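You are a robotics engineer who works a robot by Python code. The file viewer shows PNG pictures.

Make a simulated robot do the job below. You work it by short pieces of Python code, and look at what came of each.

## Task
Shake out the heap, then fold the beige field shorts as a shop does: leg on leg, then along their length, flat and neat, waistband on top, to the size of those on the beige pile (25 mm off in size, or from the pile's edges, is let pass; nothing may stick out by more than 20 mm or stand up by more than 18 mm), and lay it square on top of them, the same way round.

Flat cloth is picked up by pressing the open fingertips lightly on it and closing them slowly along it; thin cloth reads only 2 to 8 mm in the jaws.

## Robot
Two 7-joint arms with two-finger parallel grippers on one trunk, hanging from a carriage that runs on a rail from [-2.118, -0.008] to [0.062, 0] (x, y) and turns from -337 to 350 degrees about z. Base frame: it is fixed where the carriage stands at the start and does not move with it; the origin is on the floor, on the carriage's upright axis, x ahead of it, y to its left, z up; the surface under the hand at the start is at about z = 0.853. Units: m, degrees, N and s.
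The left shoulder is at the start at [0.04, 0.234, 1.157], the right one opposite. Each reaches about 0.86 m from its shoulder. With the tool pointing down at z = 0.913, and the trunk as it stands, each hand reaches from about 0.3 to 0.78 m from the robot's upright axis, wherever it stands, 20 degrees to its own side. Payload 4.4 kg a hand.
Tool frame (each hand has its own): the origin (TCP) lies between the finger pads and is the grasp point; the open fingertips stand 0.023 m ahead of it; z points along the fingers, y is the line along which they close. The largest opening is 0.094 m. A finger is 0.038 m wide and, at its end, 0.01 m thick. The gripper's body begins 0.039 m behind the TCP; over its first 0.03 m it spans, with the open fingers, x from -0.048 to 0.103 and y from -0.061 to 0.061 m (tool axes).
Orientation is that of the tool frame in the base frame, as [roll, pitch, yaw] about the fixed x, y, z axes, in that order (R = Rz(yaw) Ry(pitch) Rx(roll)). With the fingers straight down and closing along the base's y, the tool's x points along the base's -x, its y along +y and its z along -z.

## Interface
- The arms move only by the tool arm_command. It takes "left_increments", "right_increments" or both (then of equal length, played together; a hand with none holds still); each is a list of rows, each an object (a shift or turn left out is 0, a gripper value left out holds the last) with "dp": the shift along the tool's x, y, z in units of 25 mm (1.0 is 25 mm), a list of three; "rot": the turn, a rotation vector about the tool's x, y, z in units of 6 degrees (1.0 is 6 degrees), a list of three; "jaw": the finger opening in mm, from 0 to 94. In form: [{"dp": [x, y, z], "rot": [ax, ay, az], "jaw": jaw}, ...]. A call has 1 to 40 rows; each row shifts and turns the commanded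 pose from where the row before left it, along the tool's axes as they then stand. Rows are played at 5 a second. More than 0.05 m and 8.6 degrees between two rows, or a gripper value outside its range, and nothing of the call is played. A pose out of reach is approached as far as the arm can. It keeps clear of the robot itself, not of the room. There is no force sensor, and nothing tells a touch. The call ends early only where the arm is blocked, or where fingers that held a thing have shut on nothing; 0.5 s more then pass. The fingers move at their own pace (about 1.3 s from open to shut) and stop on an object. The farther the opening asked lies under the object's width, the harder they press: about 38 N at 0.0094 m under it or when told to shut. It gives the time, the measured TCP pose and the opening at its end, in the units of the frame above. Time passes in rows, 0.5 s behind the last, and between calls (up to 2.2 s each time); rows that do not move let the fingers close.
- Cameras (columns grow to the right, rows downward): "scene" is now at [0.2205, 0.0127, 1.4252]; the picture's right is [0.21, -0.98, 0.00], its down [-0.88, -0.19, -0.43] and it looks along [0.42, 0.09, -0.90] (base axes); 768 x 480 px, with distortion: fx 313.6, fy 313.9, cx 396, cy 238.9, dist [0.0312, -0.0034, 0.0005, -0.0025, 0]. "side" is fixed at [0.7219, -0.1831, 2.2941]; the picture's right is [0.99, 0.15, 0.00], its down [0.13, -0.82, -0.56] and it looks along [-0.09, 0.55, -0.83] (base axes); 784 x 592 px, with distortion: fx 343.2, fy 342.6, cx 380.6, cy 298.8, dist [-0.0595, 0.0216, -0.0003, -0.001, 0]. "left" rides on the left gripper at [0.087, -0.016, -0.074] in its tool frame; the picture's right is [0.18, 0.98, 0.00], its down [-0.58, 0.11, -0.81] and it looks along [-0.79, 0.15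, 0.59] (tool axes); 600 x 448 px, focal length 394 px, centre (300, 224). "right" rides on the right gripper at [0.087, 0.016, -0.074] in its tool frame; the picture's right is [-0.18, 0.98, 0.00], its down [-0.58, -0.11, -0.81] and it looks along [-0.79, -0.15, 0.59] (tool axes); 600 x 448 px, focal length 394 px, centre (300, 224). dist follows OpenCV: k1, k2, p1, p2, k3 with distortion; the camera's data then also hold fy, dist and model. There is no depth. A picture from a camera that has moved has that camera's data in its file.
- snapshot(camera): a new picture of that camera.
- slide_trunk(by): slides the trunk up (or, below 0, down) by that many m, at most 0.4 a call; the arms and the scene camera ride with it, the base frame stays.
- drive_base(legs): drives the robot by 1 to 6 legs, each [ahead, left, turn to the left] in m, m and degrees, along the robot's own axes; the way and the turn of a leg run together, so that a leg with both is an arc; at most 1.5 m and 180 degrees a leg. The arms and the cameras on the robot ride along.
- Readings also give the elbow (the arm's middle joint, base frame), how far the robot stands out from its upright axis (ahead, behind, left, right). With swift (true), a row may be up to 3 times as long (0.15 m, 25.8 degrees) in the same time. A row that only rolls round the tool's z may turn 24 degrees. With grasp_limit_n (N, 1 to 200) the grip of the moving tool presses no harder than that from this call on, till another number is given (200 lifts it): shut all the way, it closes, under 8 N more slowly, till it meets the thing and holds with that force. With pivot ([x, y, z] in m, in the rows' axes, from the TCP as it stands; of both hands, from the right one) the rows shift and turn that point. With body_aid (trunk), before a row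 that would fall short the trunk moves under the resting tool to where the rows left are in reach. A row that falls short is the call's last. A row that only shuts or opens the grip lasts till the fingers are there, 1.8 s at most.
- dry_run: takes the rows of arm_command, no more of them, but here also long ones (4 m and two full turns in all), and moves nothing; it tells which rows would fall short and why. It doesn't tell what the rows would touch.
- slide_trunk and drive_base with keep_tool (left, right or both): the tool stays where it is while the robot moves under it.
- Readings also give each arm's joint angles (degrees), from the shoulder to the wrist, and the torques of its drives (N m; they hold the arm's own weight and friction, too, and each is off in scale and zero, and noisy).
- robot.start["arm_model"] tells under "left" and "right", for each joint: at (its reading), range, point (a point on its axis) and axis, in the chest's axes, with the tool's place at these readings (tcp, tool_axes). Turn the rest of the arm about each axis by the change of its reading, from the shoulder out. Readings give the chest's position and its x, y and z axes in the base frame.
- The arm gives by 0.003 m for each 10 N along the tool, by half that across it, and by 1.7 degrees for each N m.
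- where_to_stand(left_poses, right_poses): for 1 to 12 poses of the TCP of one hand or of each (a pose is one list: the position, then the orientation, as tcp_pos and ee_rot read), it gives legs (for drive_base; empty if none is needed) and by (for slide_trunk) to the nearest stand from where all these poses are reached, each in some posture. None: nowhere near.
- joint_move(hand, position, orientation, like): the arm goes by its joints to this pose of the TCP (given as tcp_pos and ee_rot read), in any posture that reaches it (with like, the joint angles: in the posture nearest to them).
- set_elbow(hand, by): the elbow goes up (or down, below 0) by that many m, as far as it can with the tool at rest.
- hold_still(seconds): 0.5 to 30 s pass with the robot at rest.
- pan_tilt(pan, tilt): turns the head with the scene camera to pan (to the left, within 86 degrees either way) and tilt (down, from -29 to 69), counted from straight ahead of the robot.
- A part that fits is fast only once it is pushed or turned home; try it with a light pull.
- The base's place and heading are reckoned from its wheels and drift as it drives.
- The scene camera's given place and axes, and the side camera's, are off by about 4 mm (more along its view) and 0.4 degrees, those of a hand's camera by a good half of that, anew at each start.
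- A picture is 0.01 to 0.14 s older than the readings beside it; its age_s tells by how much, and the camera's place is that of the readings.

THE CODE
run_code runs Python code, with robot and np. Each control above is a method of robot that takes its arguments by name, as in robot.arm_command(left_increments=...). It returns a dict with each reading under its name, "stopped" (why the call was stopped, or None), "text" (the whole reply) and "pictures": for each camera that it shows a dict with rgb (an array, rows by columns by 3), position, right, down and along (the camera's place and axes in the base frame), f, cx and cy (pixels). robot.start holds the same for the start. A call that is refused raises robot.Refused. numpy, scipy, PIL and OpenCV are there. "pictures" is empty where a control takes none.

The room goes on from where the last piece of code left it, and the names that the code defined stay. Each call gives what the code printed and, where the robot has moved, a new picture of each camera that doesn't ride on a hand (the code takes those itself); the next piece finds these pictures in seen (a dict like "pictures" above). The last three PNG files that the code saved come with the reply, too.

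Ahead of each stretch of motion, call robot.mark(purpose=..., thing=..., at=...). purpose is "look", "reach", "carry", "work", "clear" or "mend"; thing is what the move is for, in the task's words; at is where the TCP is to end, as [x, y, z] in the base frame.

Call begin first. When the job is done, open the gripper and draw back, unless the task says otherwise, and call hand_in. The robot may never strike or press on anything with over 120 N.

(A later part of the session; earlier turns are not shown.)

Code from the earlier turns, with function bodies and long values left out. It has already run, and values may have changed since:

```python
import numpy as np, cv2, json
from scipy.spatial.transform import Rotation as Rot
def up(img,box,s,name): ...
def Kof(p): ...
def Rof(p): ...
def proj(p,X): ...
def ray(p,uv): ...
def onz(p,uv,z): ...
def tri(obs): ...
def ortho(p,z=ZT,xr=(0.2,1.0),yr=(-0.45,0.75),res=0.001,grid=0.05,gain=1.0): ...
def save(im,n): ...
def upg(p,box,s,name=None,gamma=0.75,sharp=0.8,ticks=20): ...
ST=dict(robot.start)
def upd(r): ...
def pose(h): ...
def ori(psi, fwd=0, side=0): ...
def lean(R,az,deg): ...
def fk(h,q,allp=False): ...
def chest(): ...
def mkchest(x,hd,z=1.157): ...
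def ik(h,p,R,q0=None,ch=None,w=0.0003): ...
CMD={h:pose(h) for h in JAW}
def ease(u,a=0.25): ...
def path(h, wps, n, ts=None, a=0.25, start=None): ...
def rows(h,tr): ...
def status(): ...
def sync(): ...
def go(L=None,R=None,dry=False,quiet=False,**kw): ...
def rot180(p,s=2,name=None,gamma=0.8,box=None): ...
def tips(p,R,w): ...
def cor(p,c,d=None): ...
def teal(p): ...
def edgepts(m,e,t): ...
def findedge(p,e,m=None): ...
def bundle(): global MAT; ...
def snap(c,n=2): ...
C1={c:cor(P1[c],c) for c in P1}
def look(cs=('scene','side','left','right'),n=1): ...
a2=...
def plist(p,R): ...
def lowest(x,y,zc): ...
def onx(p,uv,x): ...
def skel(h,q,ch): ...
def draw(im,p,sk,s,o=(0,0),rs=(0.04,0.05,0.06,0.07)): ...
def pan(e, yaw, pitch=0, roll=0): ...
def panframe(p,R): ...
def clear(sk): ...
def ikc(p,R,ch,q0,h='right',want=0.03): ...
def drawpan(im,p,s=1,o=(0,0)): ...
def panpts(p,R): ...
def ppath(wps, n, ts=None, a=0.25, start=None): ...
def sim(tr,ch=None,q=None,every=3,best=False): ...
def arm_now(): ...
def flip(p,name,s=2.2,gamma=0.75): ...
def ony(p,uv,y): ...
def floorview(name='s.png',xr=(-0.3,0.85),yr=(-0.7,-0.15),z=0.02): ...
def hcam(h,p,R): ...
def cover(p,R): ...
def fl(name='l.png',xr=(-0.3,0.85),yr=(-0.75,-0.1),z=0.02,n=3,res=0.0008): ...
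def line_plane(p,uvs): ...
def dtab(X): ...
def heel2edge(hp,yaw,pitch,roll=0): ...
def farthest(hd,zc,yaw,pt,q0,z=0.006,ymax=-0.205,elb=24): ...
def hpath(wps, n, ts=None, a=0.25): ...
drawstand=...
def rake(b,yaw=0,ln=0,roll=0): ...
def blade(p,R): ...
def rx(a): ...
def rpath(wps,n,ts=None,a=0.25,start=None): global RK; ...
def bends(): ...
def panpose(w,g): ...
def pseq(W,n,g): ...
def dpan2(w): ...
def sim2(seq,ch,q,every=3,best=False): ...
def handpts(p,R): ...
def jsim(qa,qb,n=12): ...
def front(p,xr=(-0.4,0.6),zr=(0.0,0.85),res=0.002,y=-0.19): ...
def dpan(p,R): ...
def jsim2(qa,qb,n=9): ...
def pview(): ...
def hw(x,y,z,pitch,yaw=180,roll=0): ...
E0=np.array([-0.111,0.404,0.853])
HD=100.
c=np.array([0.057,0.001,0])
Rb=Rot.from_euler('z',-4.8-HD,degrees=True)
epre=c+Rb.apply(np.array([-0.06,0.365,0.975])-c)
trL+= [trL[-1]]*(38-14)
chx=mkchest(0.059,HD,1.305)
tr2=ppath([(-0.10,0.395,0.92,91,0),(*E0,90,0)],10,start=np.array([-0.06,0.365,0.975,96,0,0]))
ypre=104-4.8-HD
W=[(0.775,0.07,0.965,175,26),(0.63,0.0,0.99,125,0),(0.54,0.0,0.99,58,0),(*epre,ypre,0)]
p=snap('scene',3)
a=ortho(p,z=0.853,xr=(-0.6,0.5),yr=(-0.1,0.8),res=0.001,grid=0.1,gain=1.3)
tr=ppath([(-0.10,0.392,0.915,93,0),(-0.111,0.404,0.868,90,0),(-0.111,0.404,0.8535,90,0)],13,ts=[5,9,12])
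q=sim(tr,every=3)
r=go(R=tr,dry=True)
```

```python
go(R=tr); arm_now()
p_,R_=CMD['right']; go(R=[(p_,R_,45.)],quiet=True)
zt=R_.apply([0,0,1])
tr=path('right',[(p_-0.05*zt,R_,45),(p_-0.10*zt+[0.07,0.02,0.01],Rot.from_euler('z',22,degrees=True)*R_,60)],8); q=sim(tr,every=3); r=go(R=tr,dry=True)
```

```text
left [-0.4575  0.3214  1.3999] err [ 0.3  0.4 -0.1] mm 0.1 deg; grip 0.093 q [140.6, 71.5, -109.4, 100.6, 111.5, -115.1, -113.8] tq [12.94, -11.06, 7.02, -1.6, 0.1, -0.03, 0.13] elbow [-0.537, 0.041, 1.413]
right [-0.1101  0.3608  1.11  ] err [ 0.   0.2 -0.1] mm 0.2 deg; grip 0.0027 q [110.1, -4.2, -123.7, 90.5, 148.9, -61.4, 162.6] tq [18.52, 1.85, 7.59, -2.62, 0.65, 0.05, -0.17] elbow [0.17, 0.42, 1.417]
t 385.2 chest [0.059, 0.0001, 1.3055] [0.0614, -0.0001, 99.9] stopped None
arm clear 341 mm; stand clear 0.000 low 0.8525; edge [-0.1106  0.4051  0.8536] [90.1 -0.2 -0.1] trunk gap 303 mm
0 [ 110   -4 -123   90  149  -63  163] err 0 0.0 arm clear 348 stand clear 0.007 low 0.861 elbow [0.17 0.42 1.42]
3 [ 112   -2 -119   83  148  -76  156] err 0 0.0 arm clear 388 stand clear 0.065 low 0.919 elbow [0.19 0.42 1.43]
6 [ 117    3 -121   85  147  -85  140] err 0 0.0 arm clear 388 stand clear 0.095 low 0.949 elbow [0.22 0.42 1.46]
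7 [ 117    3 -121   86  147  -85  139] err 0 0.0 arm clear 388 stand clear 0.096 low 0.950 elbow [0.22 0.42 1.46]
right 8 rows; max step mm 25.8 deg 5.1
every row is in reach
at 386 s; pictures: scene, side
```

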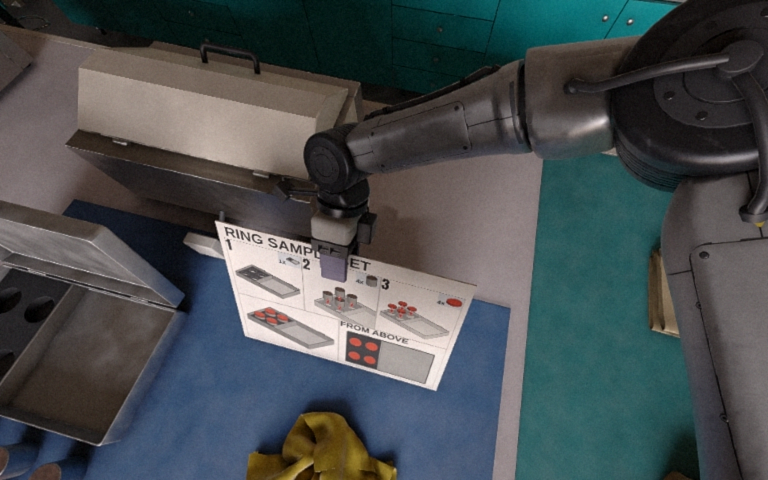

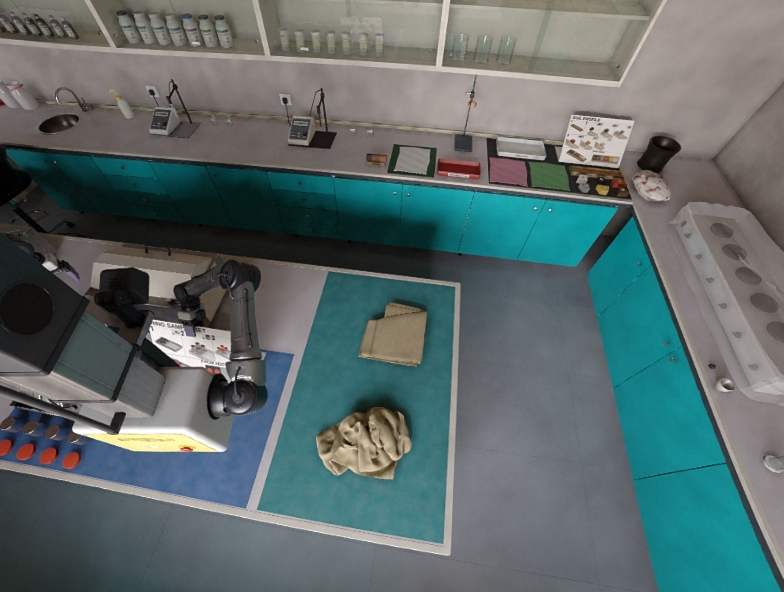

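```python
cc=np.array([0.06,0,0]); Rw=Rot.from_euler('z',100,degrees=True)
pr_=cc+Rw.apply([0.47,-0.27,1.27])
tr=path('right',[(p_-0.055*zt,R_,45),(p_-0.11*zt+[0.07,0.02,0.01],Rot.from_euler('z',25,degrees=True)*R_,70),(pr_,Rw*ori(-200,0,0),94)],20); q=sim(tr,every=4)
tr2=path('right',[(p_-0.055*zt,R_,45),(p_-0.11*zt+[0.07,0.02,0.01],Rot.from_euler('z',25,degrees=True)*R_,70),(pr_,Rw*ori(20,0,0),94)],20); q=sim(tr2,every=4)
print(np.round(R_.apply([1,0,0]),2))
```

```text
0 [ 110   -4 -123   90  149  -62  163] err 0 0.0 arm clear 347 stand clear 0.006 low 0.860 elbow [0.17 0.42 1.42]
4 [ 116    1 -120   83  149  -84  144] err 0 0.0 arm clear 388 stand clear 0.094 low 0.948 elbow [0.2  0.41 1.46]
8 [ 129   15 -132   94  151  -77  159] err 0 0.0 arm clear 388 stand clear 0.089 low 0.943 elbow [0.3  0.39 1.52]
12 [ 137   25 -145   97  155  -72  170] err 17 16.4 arm clear 388 stand clear 0.087 low 0.941 elbow [0.38 0.35 1.54]
16 [ 135   40 -145   90  152  -74  170] err 62 45.7 arm clear 388 stand clear 0.109 low 0.963 elbow [0.47 0.34 1.5 ]
19 [ 134   44 -145   88  151  -73  170] err 74 52.5 arm clear 388 stand clear 0.118 low 0.972 elbow [0.49 0.34 1.48]
0 [ 110   -4 -123   90  149  -62  163] err 0 0.0 arm clear 346 stand clear 0.005 low 0.859 elbow [0.17 0.42 1.42]
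4 [ 114    0 -119   83  148  -81  149] err 0 0.0 arm clear 388 stand clear 0.083 low 0.937 elbow [0.2  0.42 1.44]
8 [ 121   12 -120   92  137  -89  114] err 0 0.0 arm clear 388 stand clear 0.094 low 0.948 elbow [0.28 0.41 1.48]
12 [ 124   30 -117  102  121  -89   79] err 0 0.0 arm clear 388 stand clear 0.093 low 0.947 elbow [0.39 0.39 1.48]
16 [ 124   48 -114  110  112  -88   43] err 0 0.0 arm clear 388 stand clear 0.111 low 0.965 elbow [0.5  0.35 1.45]
19 [ 124   53 -114  111  110  -87   33] err 0 0.0 arm clear 388 stand clear 0.118 low 0.972 elbow [0.52 0.34 1.44]
[-1. -0.  0.]
at 386 s; pictures: none, as the robot has not moved
```

```python
r=go(R=tr2,dry=True)
if 'every row' in r['text']:
    robot.mark(purpose='clear',thing='card stand',at=[float(v) for v in pr_])
    go(R=tr2,quiet=True); HOME1=look(('scene','side'),3)
    robot.mark(purpose='reach',thing='beige field shorts',at=[0.57,-0.18,1.27])
    upd(robot.drive_base(legs=[[0,0,-90]])); sync(); status()
    save(drawstand(HOME1['scene'],E0,Rot.from_euler('z',90,degrees=True),(150,150,550,480),2.5),'a.png')
```

```text
right 20 rows; max step mm 39.5 deg 8.9
every row is in reach
Traceback (most recent call last):
  File "code124", line 4, in <module>
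    go(R=tr2,quiet=True); HOME1=look(('scene','side'),3)
    ~~^^^^^^^^^^^^^^^^^^
  File "code4", line 77, in go
    r=upd(robot.arm_command(**args,**kw))
          ~~~~~~~~~~~~~~~~~^^^^^^^^^^^^^
Refused: row 6 steps farther than a row can; nothing moved
at 386 s; pictures: scene, side
```

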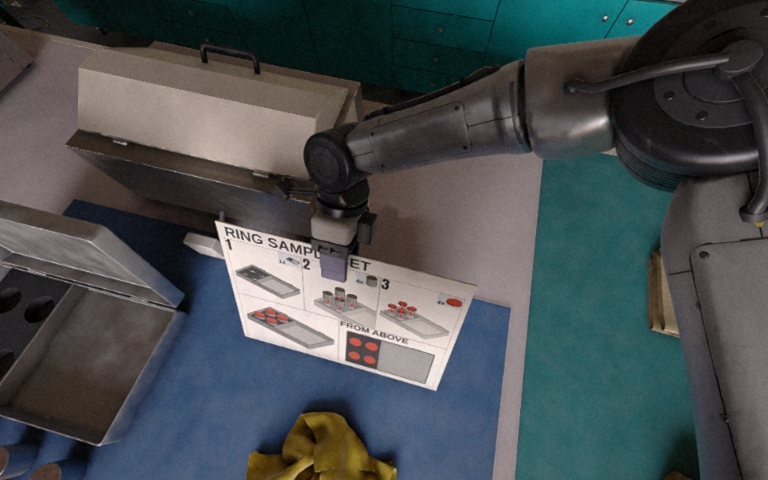

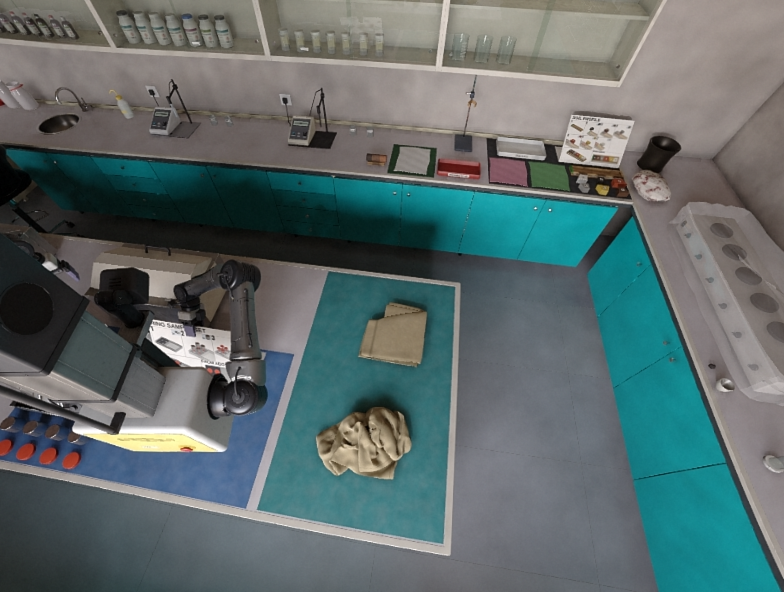

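```python
tr2=path('right',[(p_-0.055*zt,R_,45),(p_-0.11*zt+[0.07,0.02,0.01],Rot.from_euler('z',25,degrees=True)*R_,70),(pr_,Rw*ori(20,0,0),94)],23)
robot.mark(purpose='clear',thing='card stand',at=[float(v) for v in pr_])
go(R=tr2,quiet=True); HOME1=look(('scene','side'),3)
robot.mark(purpose='reach',thing='beige field shorts',at=[0.57,-0.18,1.27])
upd(robot.drive_base(legs=[[0,0,-90]])); sync(); status()
save(drawstand(HOME1['scene'],E0,Rot.from_euler('z',90,degrees=True),(150,150,550,480),2.5),'a.png')
H1=look(('scene','side','right','left'),4)
save(ortho(H1['scene'],z=0.875,xr=(0.35,0.85),yr=(-0.15,0.35),res=0.0005,gain=1.3),'b.png')
```

```text
left [0.3738 0.5205 1.3999] err [0. 0. 0.] mm 0.0 deg; grip 0.093 q [140.7, 71.4, -109.4, 100.5, 111.5, -115.1, -113.8] tq [12.82, -11.33, 7.04, -1.54, 0.09, -0.08, 0.16] elbow [0.092, 0.596, 1.412]
right [ 0.57   -0.1792  1.2697] err [0. 0. 0.] mm 0.0 deg; grip 0.0925 q [117.9, 54.0, -105.0, 111.1, 108.0, -91.7, 34.9] tq [15.3, -5.57, 8.06, -1.87, -0.02, 0.16, -0.19] elbow [0.409, -0.463, 1.413]
t 395.4 chest [0.059, 0.0001, 1.305] [0.0574, 0.0017, 10.5] stopped None
at 395 s; pictures: scene, side, a.png, b.png
```

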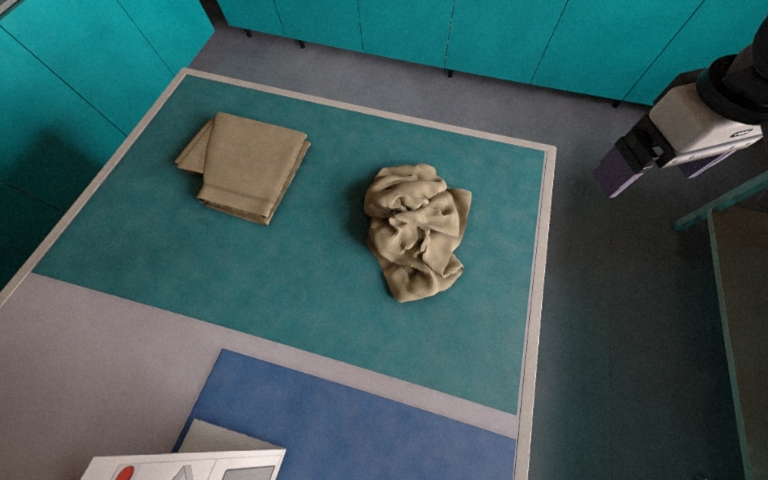

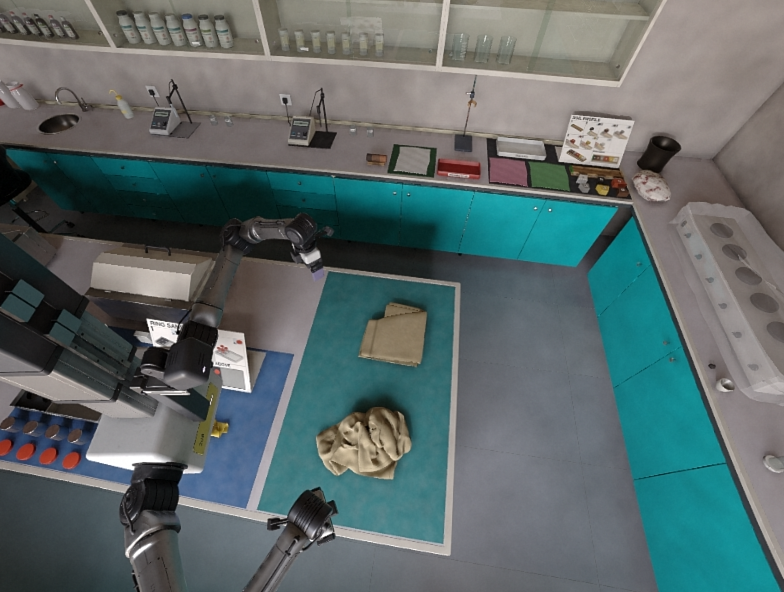

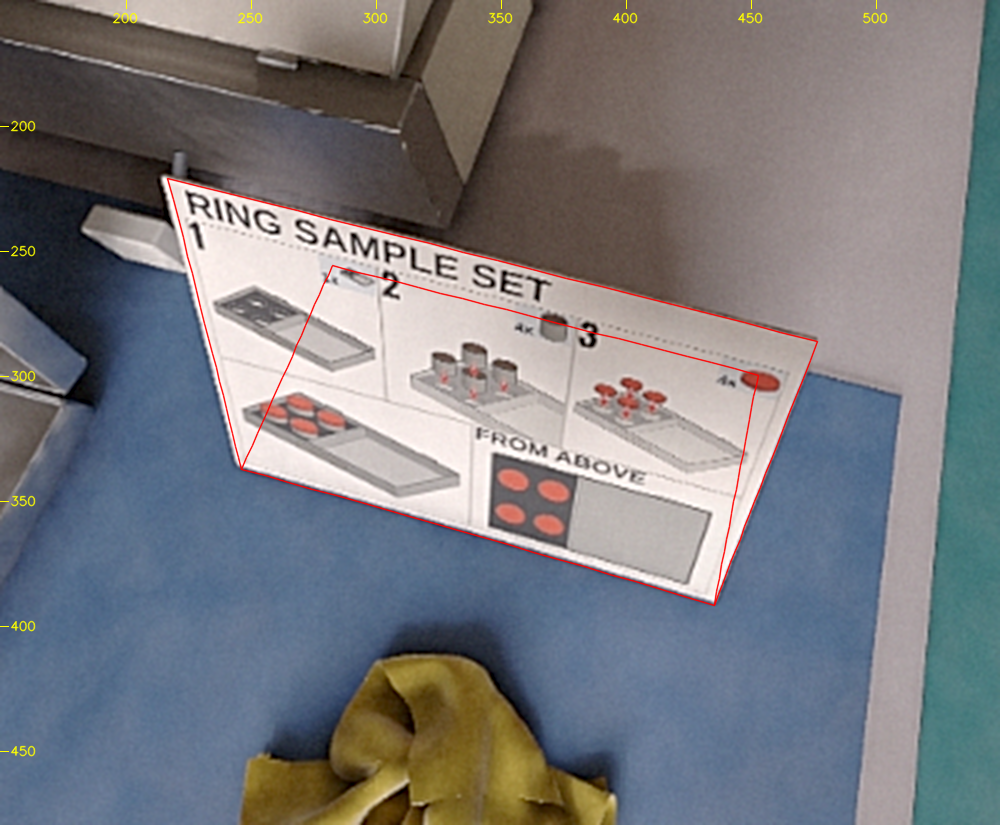

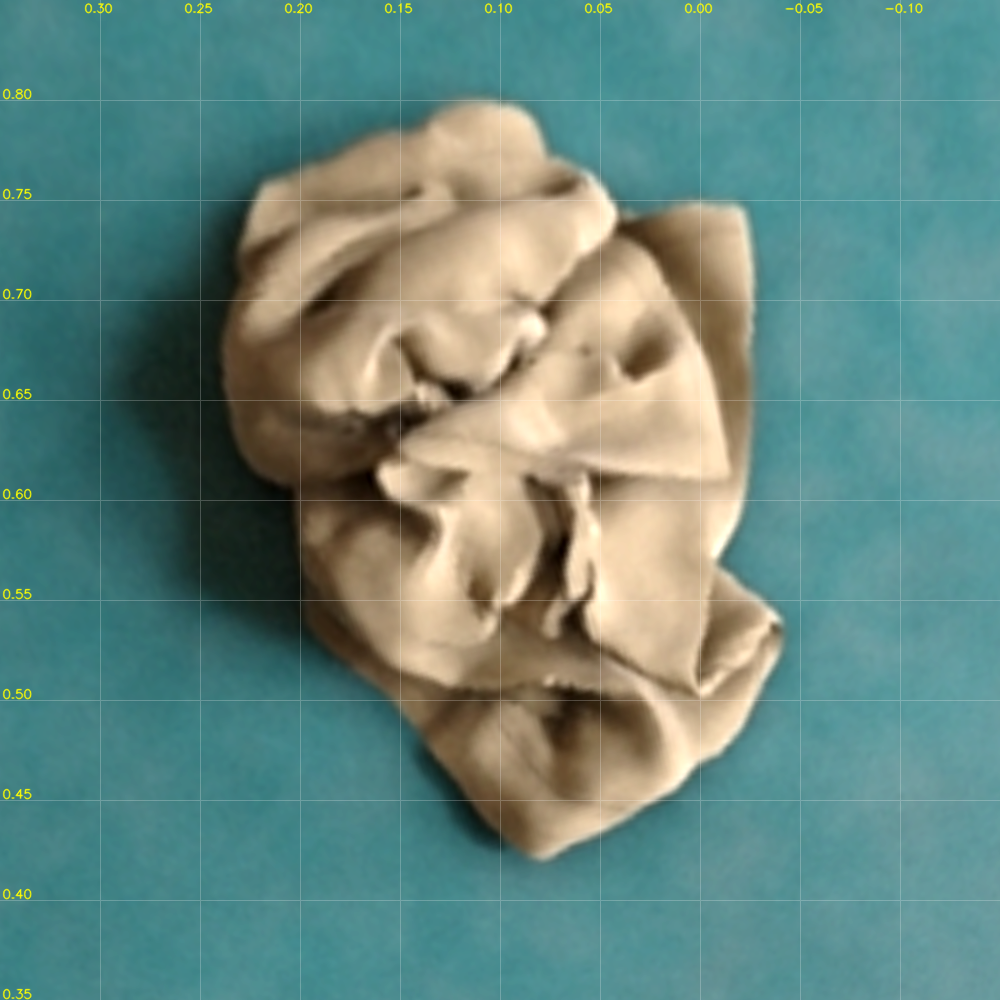

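```python
p=snap('scene',8); upg(p,(345,150,495,315),6,'a.png',gamma=0.9,sharp=1.0)
p2=snap('side',8); upg(p2,(305,395,425,490),8,'b.png',gamma=1.1,sharp=1.0)
save(np.hstack([H1['left']['rgb'],H1['right']['rgb']]),'c.png')
```

```text
at 395 s; pictures: a.png, b.png, c.png
```

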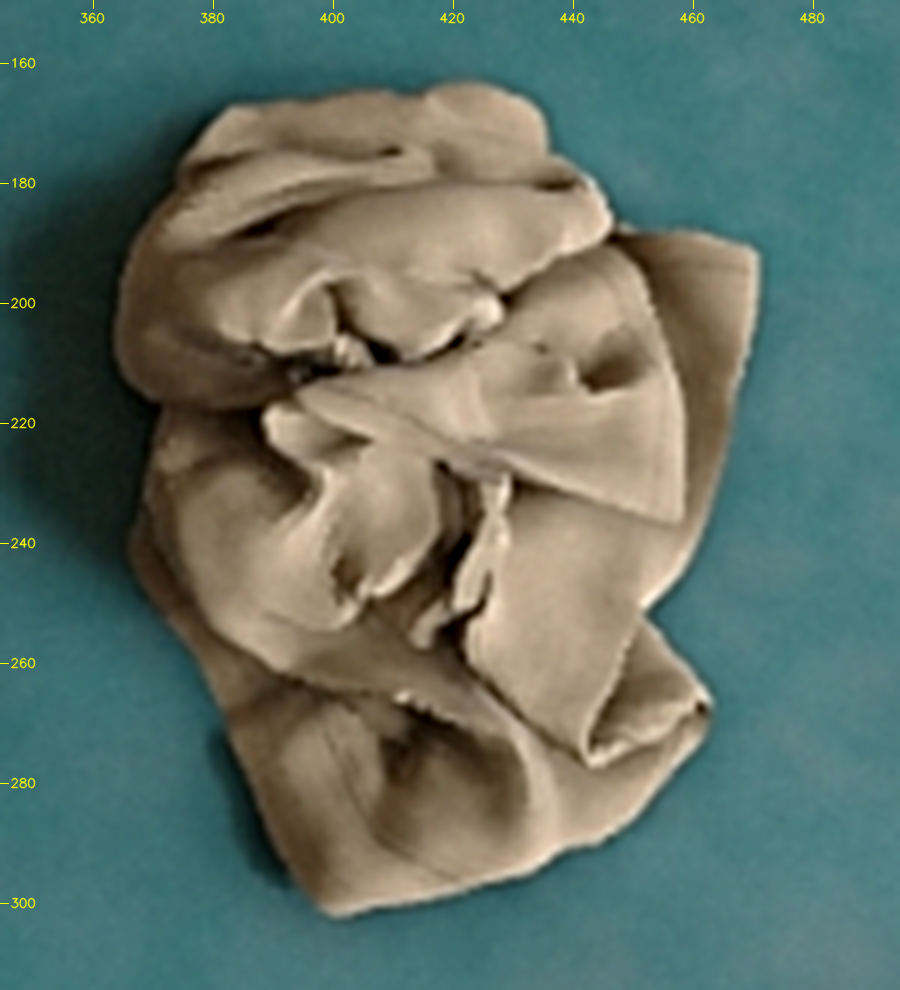

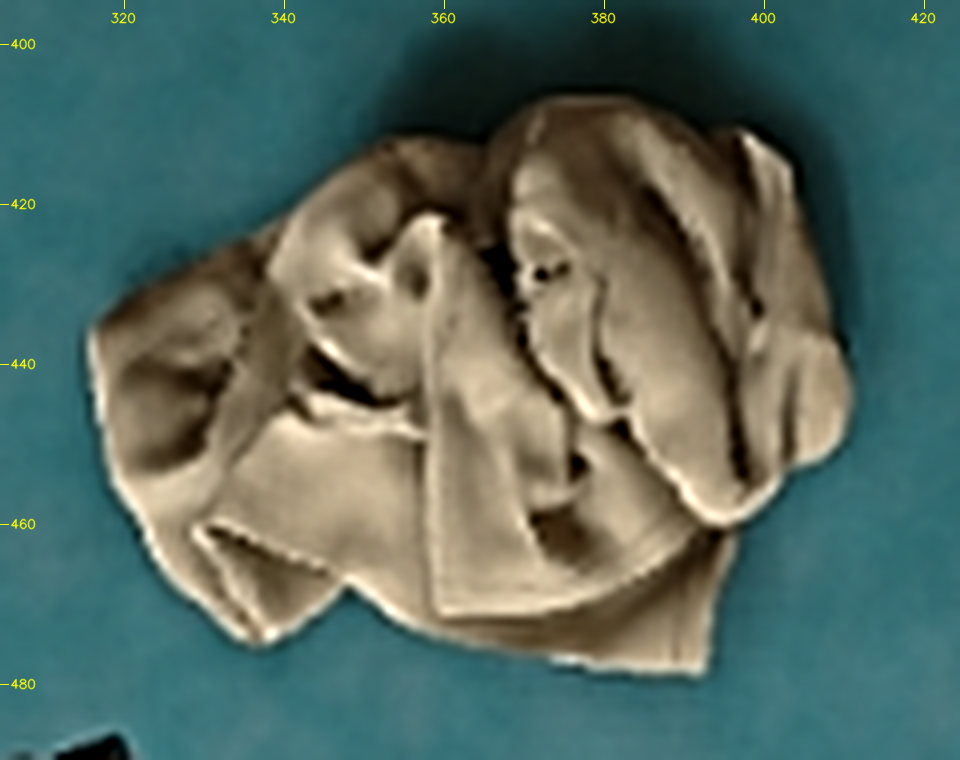

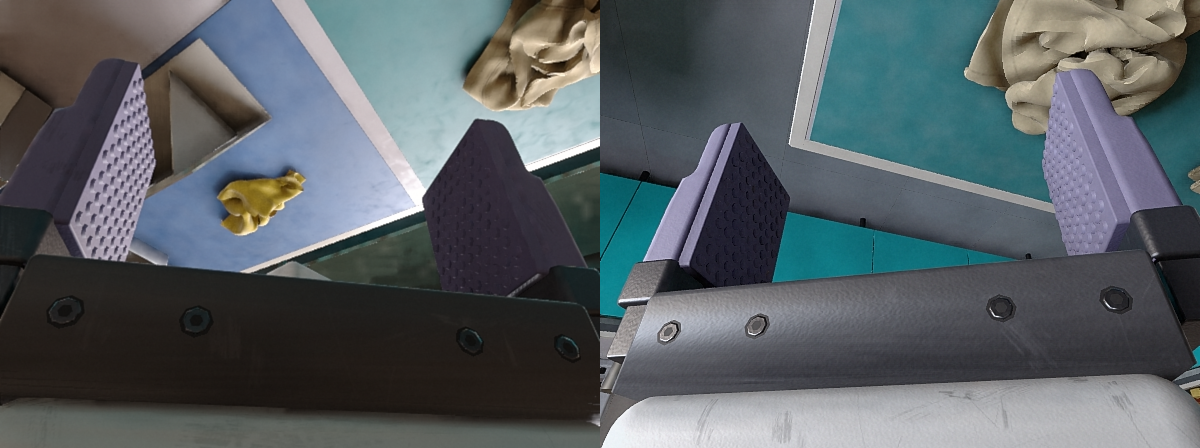

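```python
def lookpose(h,tgt,R,d,uv=(305,125)):
    c=hcam(h,np.zeros(3),R); v=c['along']+c['right']*(uv[0]-300)/394.2+c['down']*(uv[1]-224)/394.2; v/=np.linalg.norm(v)
    return np.array(tgt,float)-d*v-c['position']
def simh(h,tr,ch=None,q=None,every=4):
    ch=ch or chest(); q=ST[h+'_joint angles'] if q is None else q
    for i,(p,R,_) in enumerate(tr):
        q,e1,e2=ik(h,p,R,q,ch)
        if i%every==0 or i==len(tr)-1: print(h[0],i,np.round(p,2),np.round(q).astype(int),'err %.0f %.1f'%(e1*1000,e2),'elb',np.round(skel(h,q,ch)[3],2))
    return q
chN=mkchest(0.058,10.5,1.205)
RR=ori(75,-15,0); RL=ori(-95,-15,0)
pR=lookpose('right',(0.55,0.06,0.88),RR,0.36); pL=lookpose('left',(0.63,0.15,0.89),RL,0.38); print(pR,pL)
dz=np.array([0,0,0.1])
trR=path('right',[(pR,RR,94)],12,start=(CMD['right'][0]-dz,CMD['right'][1],94)); simh('right',trR,chN)
trL=path('left',[(pL,RL,94)],12,start=(CMD['left'][0]-dz,CMD['left'][1],94)); simh('left',trL,chN);
```

```text
[ 0.5071642  -0.01313174  1.11254272] [0.60406159 0.24083529 1.14021498]
r 0 [ 0.57 -0.18  1.17] [ 117   53 -105  111  108  -92   35] err 0 0.0 elb [ 0.41 -0.46  1.31]
r 4 [ 0.55 -0.11  1.15] [111  45 -99 112 107 -95  29] err 0 0.0 elb [ 0.45 -0.41  1.3 ]
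r 8 [ 0.52 -0.04  1.12] [ 104   32  -95  111  106 -100   21] err 0 0.0 elb [ 0.49 -0.33  1.28]
r 11 [ 0.51 -0.01  1.11] [ 102   27  -94  109  105 -102   18] err 0 0.0 elb [ 0.5  -0.3   1.28]
l 0 [0.38 0.52 1.3 ] [ 143   70 -114  101  112 -113 -113] err 0 0.0 elb [0.09 0.59 1.32]
l 4 [0.46 0.41 1.24] [ 132   56 -114  106  109  -98  -84] err 0 0.0 elb [0.18 0.56 1.35]
l 8 [0.57 0.29 1.17] [ 115   34 -106   95  100  -94  -54] err 0 0.0 elb [0.32 0.47 1.33]
l 11 [0.6  0.24 1.14] [ 107   25 -101   86   95  -98  -46] err 0 0.0 elb [0.36 0.43 1.3 ]
at 395 s; pictures: none, as the robot has not moved
```

```python
robot.mark(purpose='reach',thing='beige field shorts',at=[float(v) for v in pR])
upd(robot.slide_trunk(by=-0.1)); sync()
trR=path('right',[(pR,RR,94)],13); trL=path('left',[(pL,RL,94)],13); r=go(L=trL,R=trR,dry=True)
if 'every row' in r['text']:
    go(L=trL,R=trR); H2=look(('scene','side','right','left'),5)
    upg(H2['right'],(60,0,560,290),3,'a.png',gamma=1.0); upg(H2['left'],(60,0,560,290),3,'b.png',gamma=1.0)
```

```text
left 13 rows; max step mm 40.7 deg 4.3
right 13 rows; max step mm 19.1 deg 4.8
every row is in reach
left [0.6036 0.2408 1.139 ] err [-0.5 -0.  -1.2] mm 0.2 deg; grip 0.093 q [116.9, 21.5, -116.6, 86.5, 105.2, -87.2, -48.0] tq [23.97, 1.19, 7.56, -3.24, -0.07, -0.34, 0.12] elbow [0.356, 0.407, 1.355]
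right [ 0.5073 -0.0131  1.1121] err [ 0.1  0.  -0.4] mm 0.3 deg; grip 0.0925 q [109.9, 25.8, -103.6, 109.4, 109.8, -94.2, 15.4] tq [17.56, -0.96, 8.13, -1.32, -0.01, 0.08, -0.12] elbow [0.492, -0.295, 1.317]
t 400.3 chest [0.059, 0.0002, 1.2046] [0.0574, 0.0017, 10.6] stopped None
at 400 s; pictures: scene, side, a.png, b.png
```

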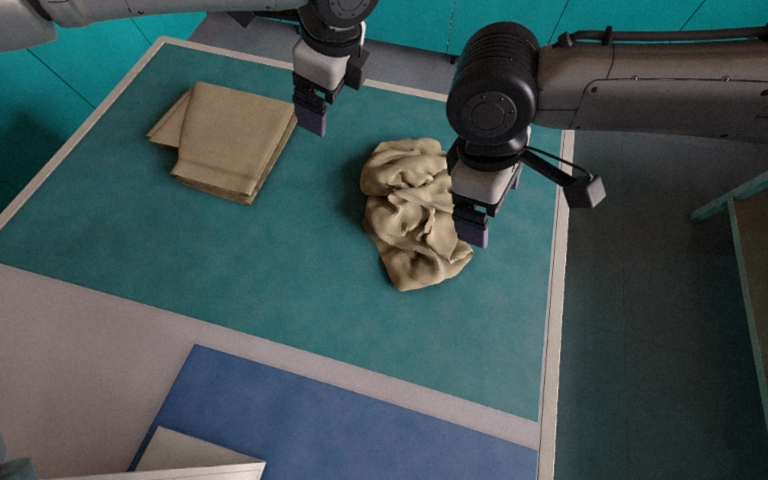

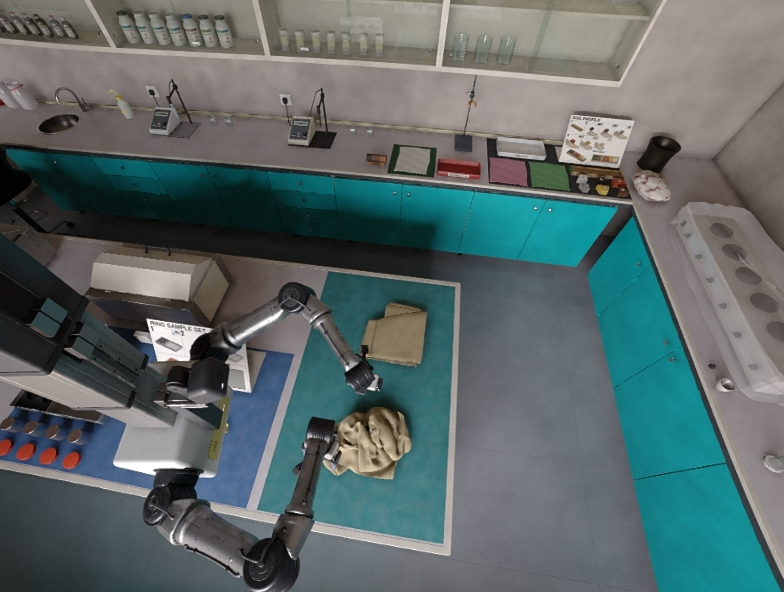

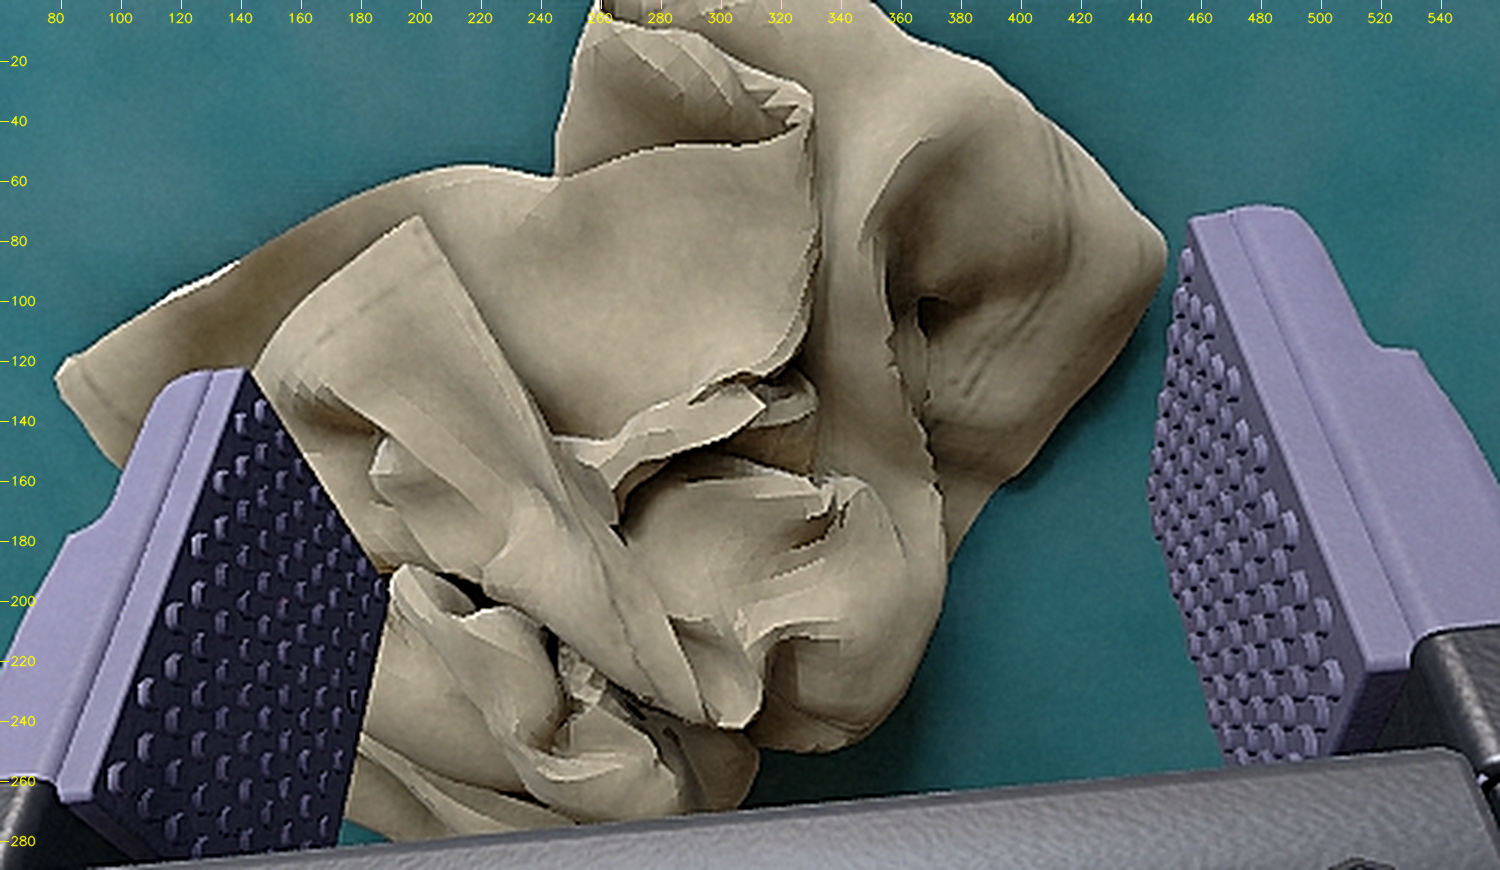

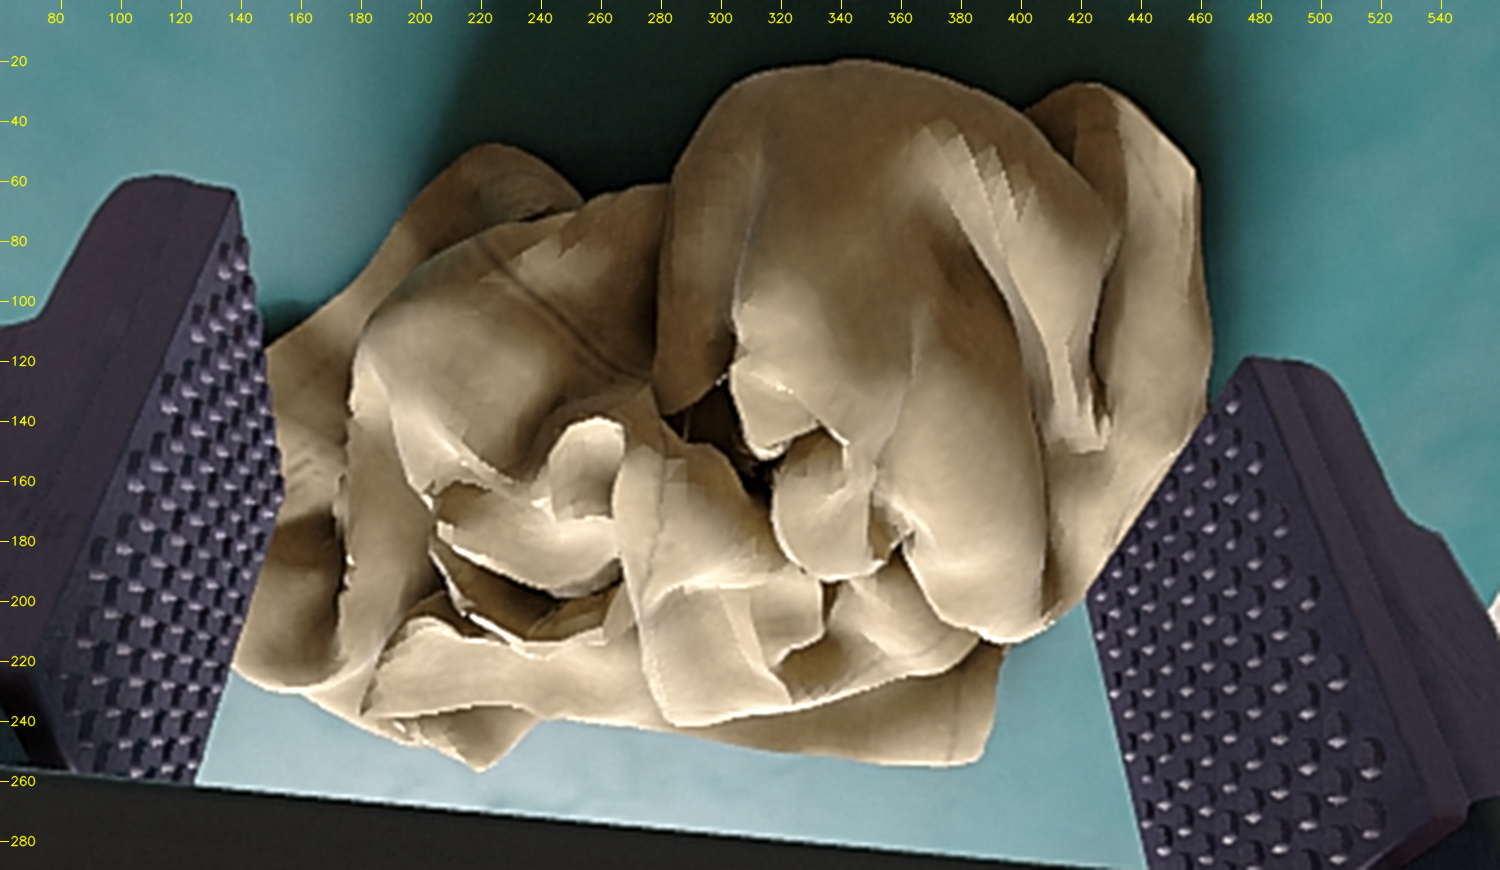

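```python
L=[]
for k in ['P','P0','P1','C0','C1','S','V','A','B','B2','a2','b']:
    v=globals()[k]
    for kk,p in ([('',v)] if 'rgb' in v else [(a,b) for a,b in v.items() if isinstance(b,dict) and 'rgb' in b]):
        im=cv2.resize(p['rgb'],(240,170)); cv2.putText(im,k+' '+str(kk),(3,14),0,0.5,(255,255,0),1); L.append(im)
while len(L)%7: L.append(np.zeros_like(L[0]))
save(np.vstack([np.hstack(L[i:i+7]) for i in range(0,len(L),7)]),'a.png')
p=snap('scene',8); upg(p,(135,70,315,215),6,'b.png',gamma=0.9,sharp=1.0)
```

```text
at 400 s; pictures: a.png, b.png
```

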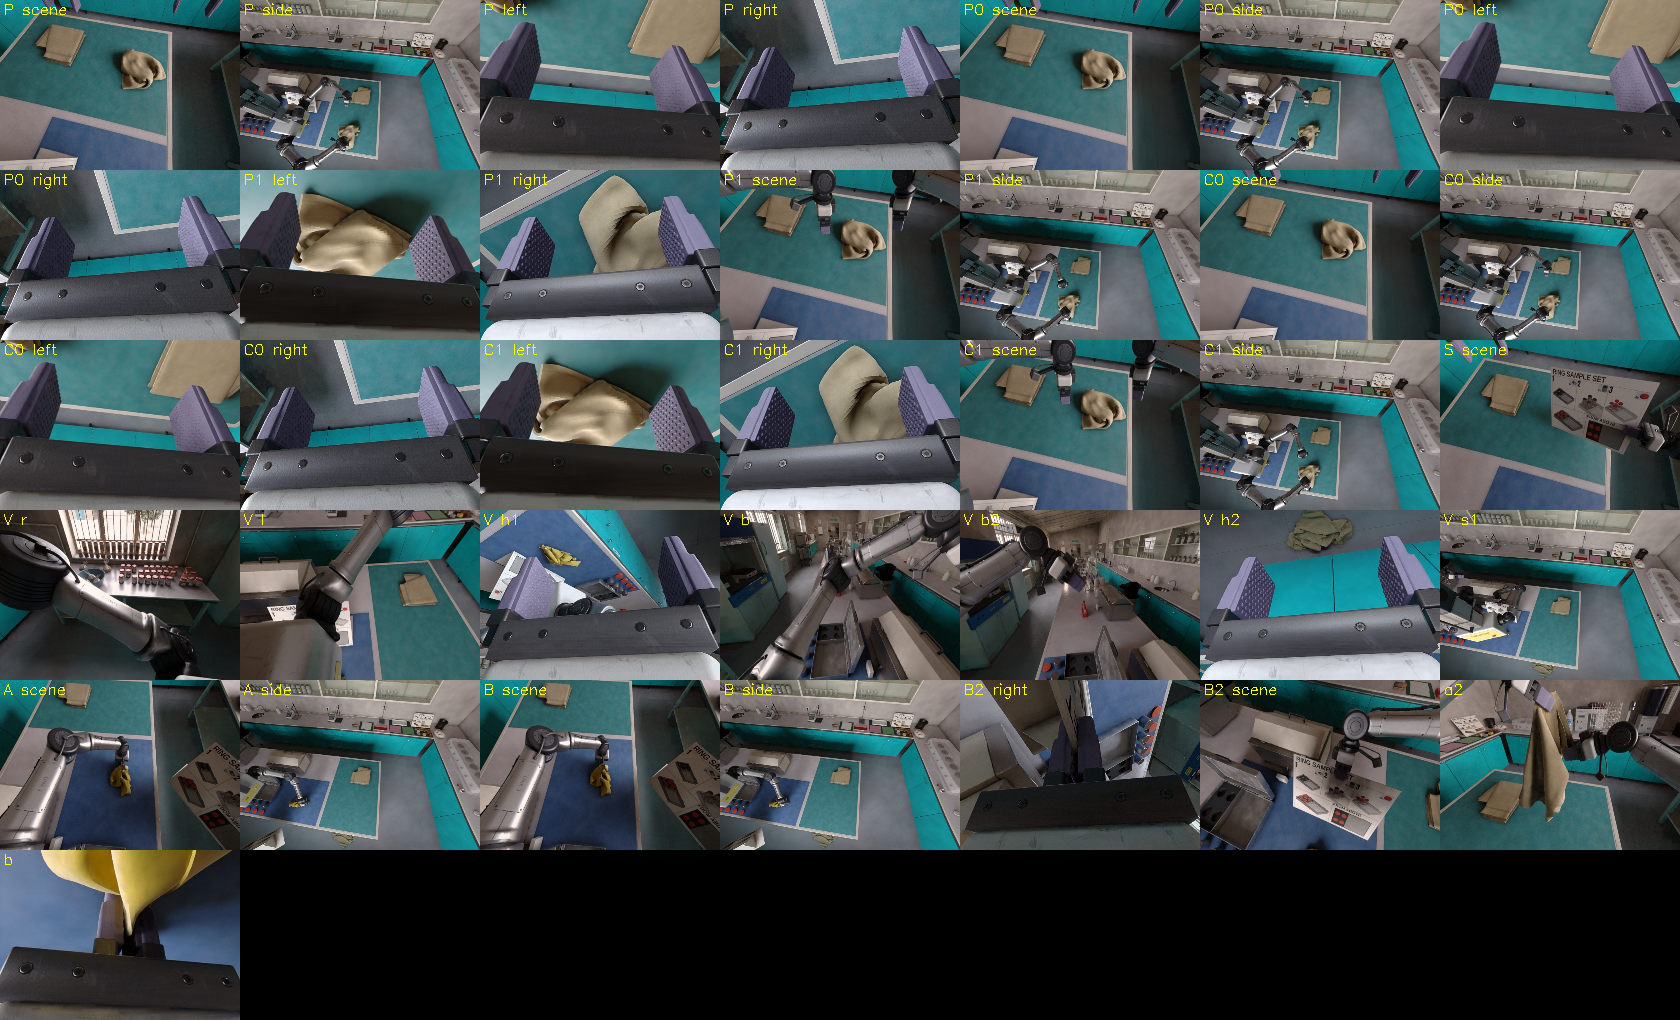

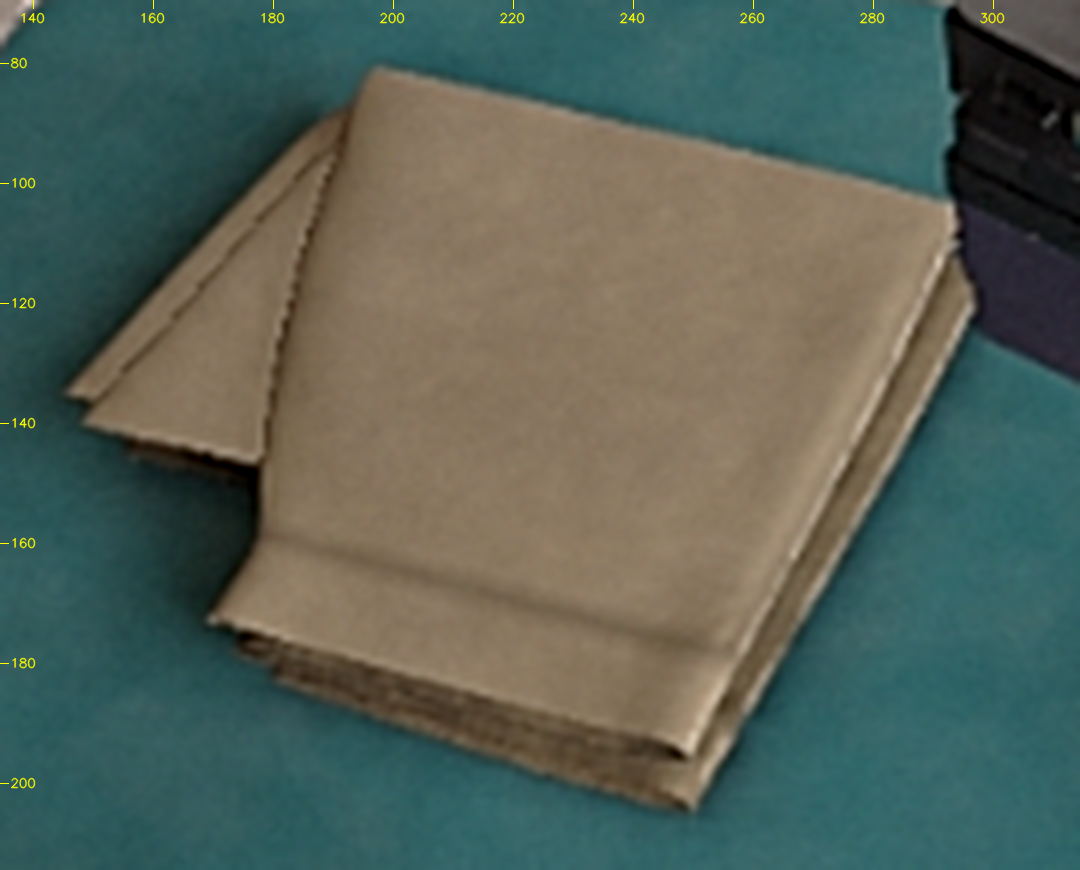

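```python
upg(C1['left'],(100,20,520,290),3,'a.png',gamma=1.1); upg(a2,(200,0,620,440),2.5,'b.png',gamma=0.8)
upg(H2['right'],(320,10,470,200),6,'c.png',gamma=0.9,sharp=1.2)
```

```text
at 400 s; pictures: a.png, b.png, c.png
```

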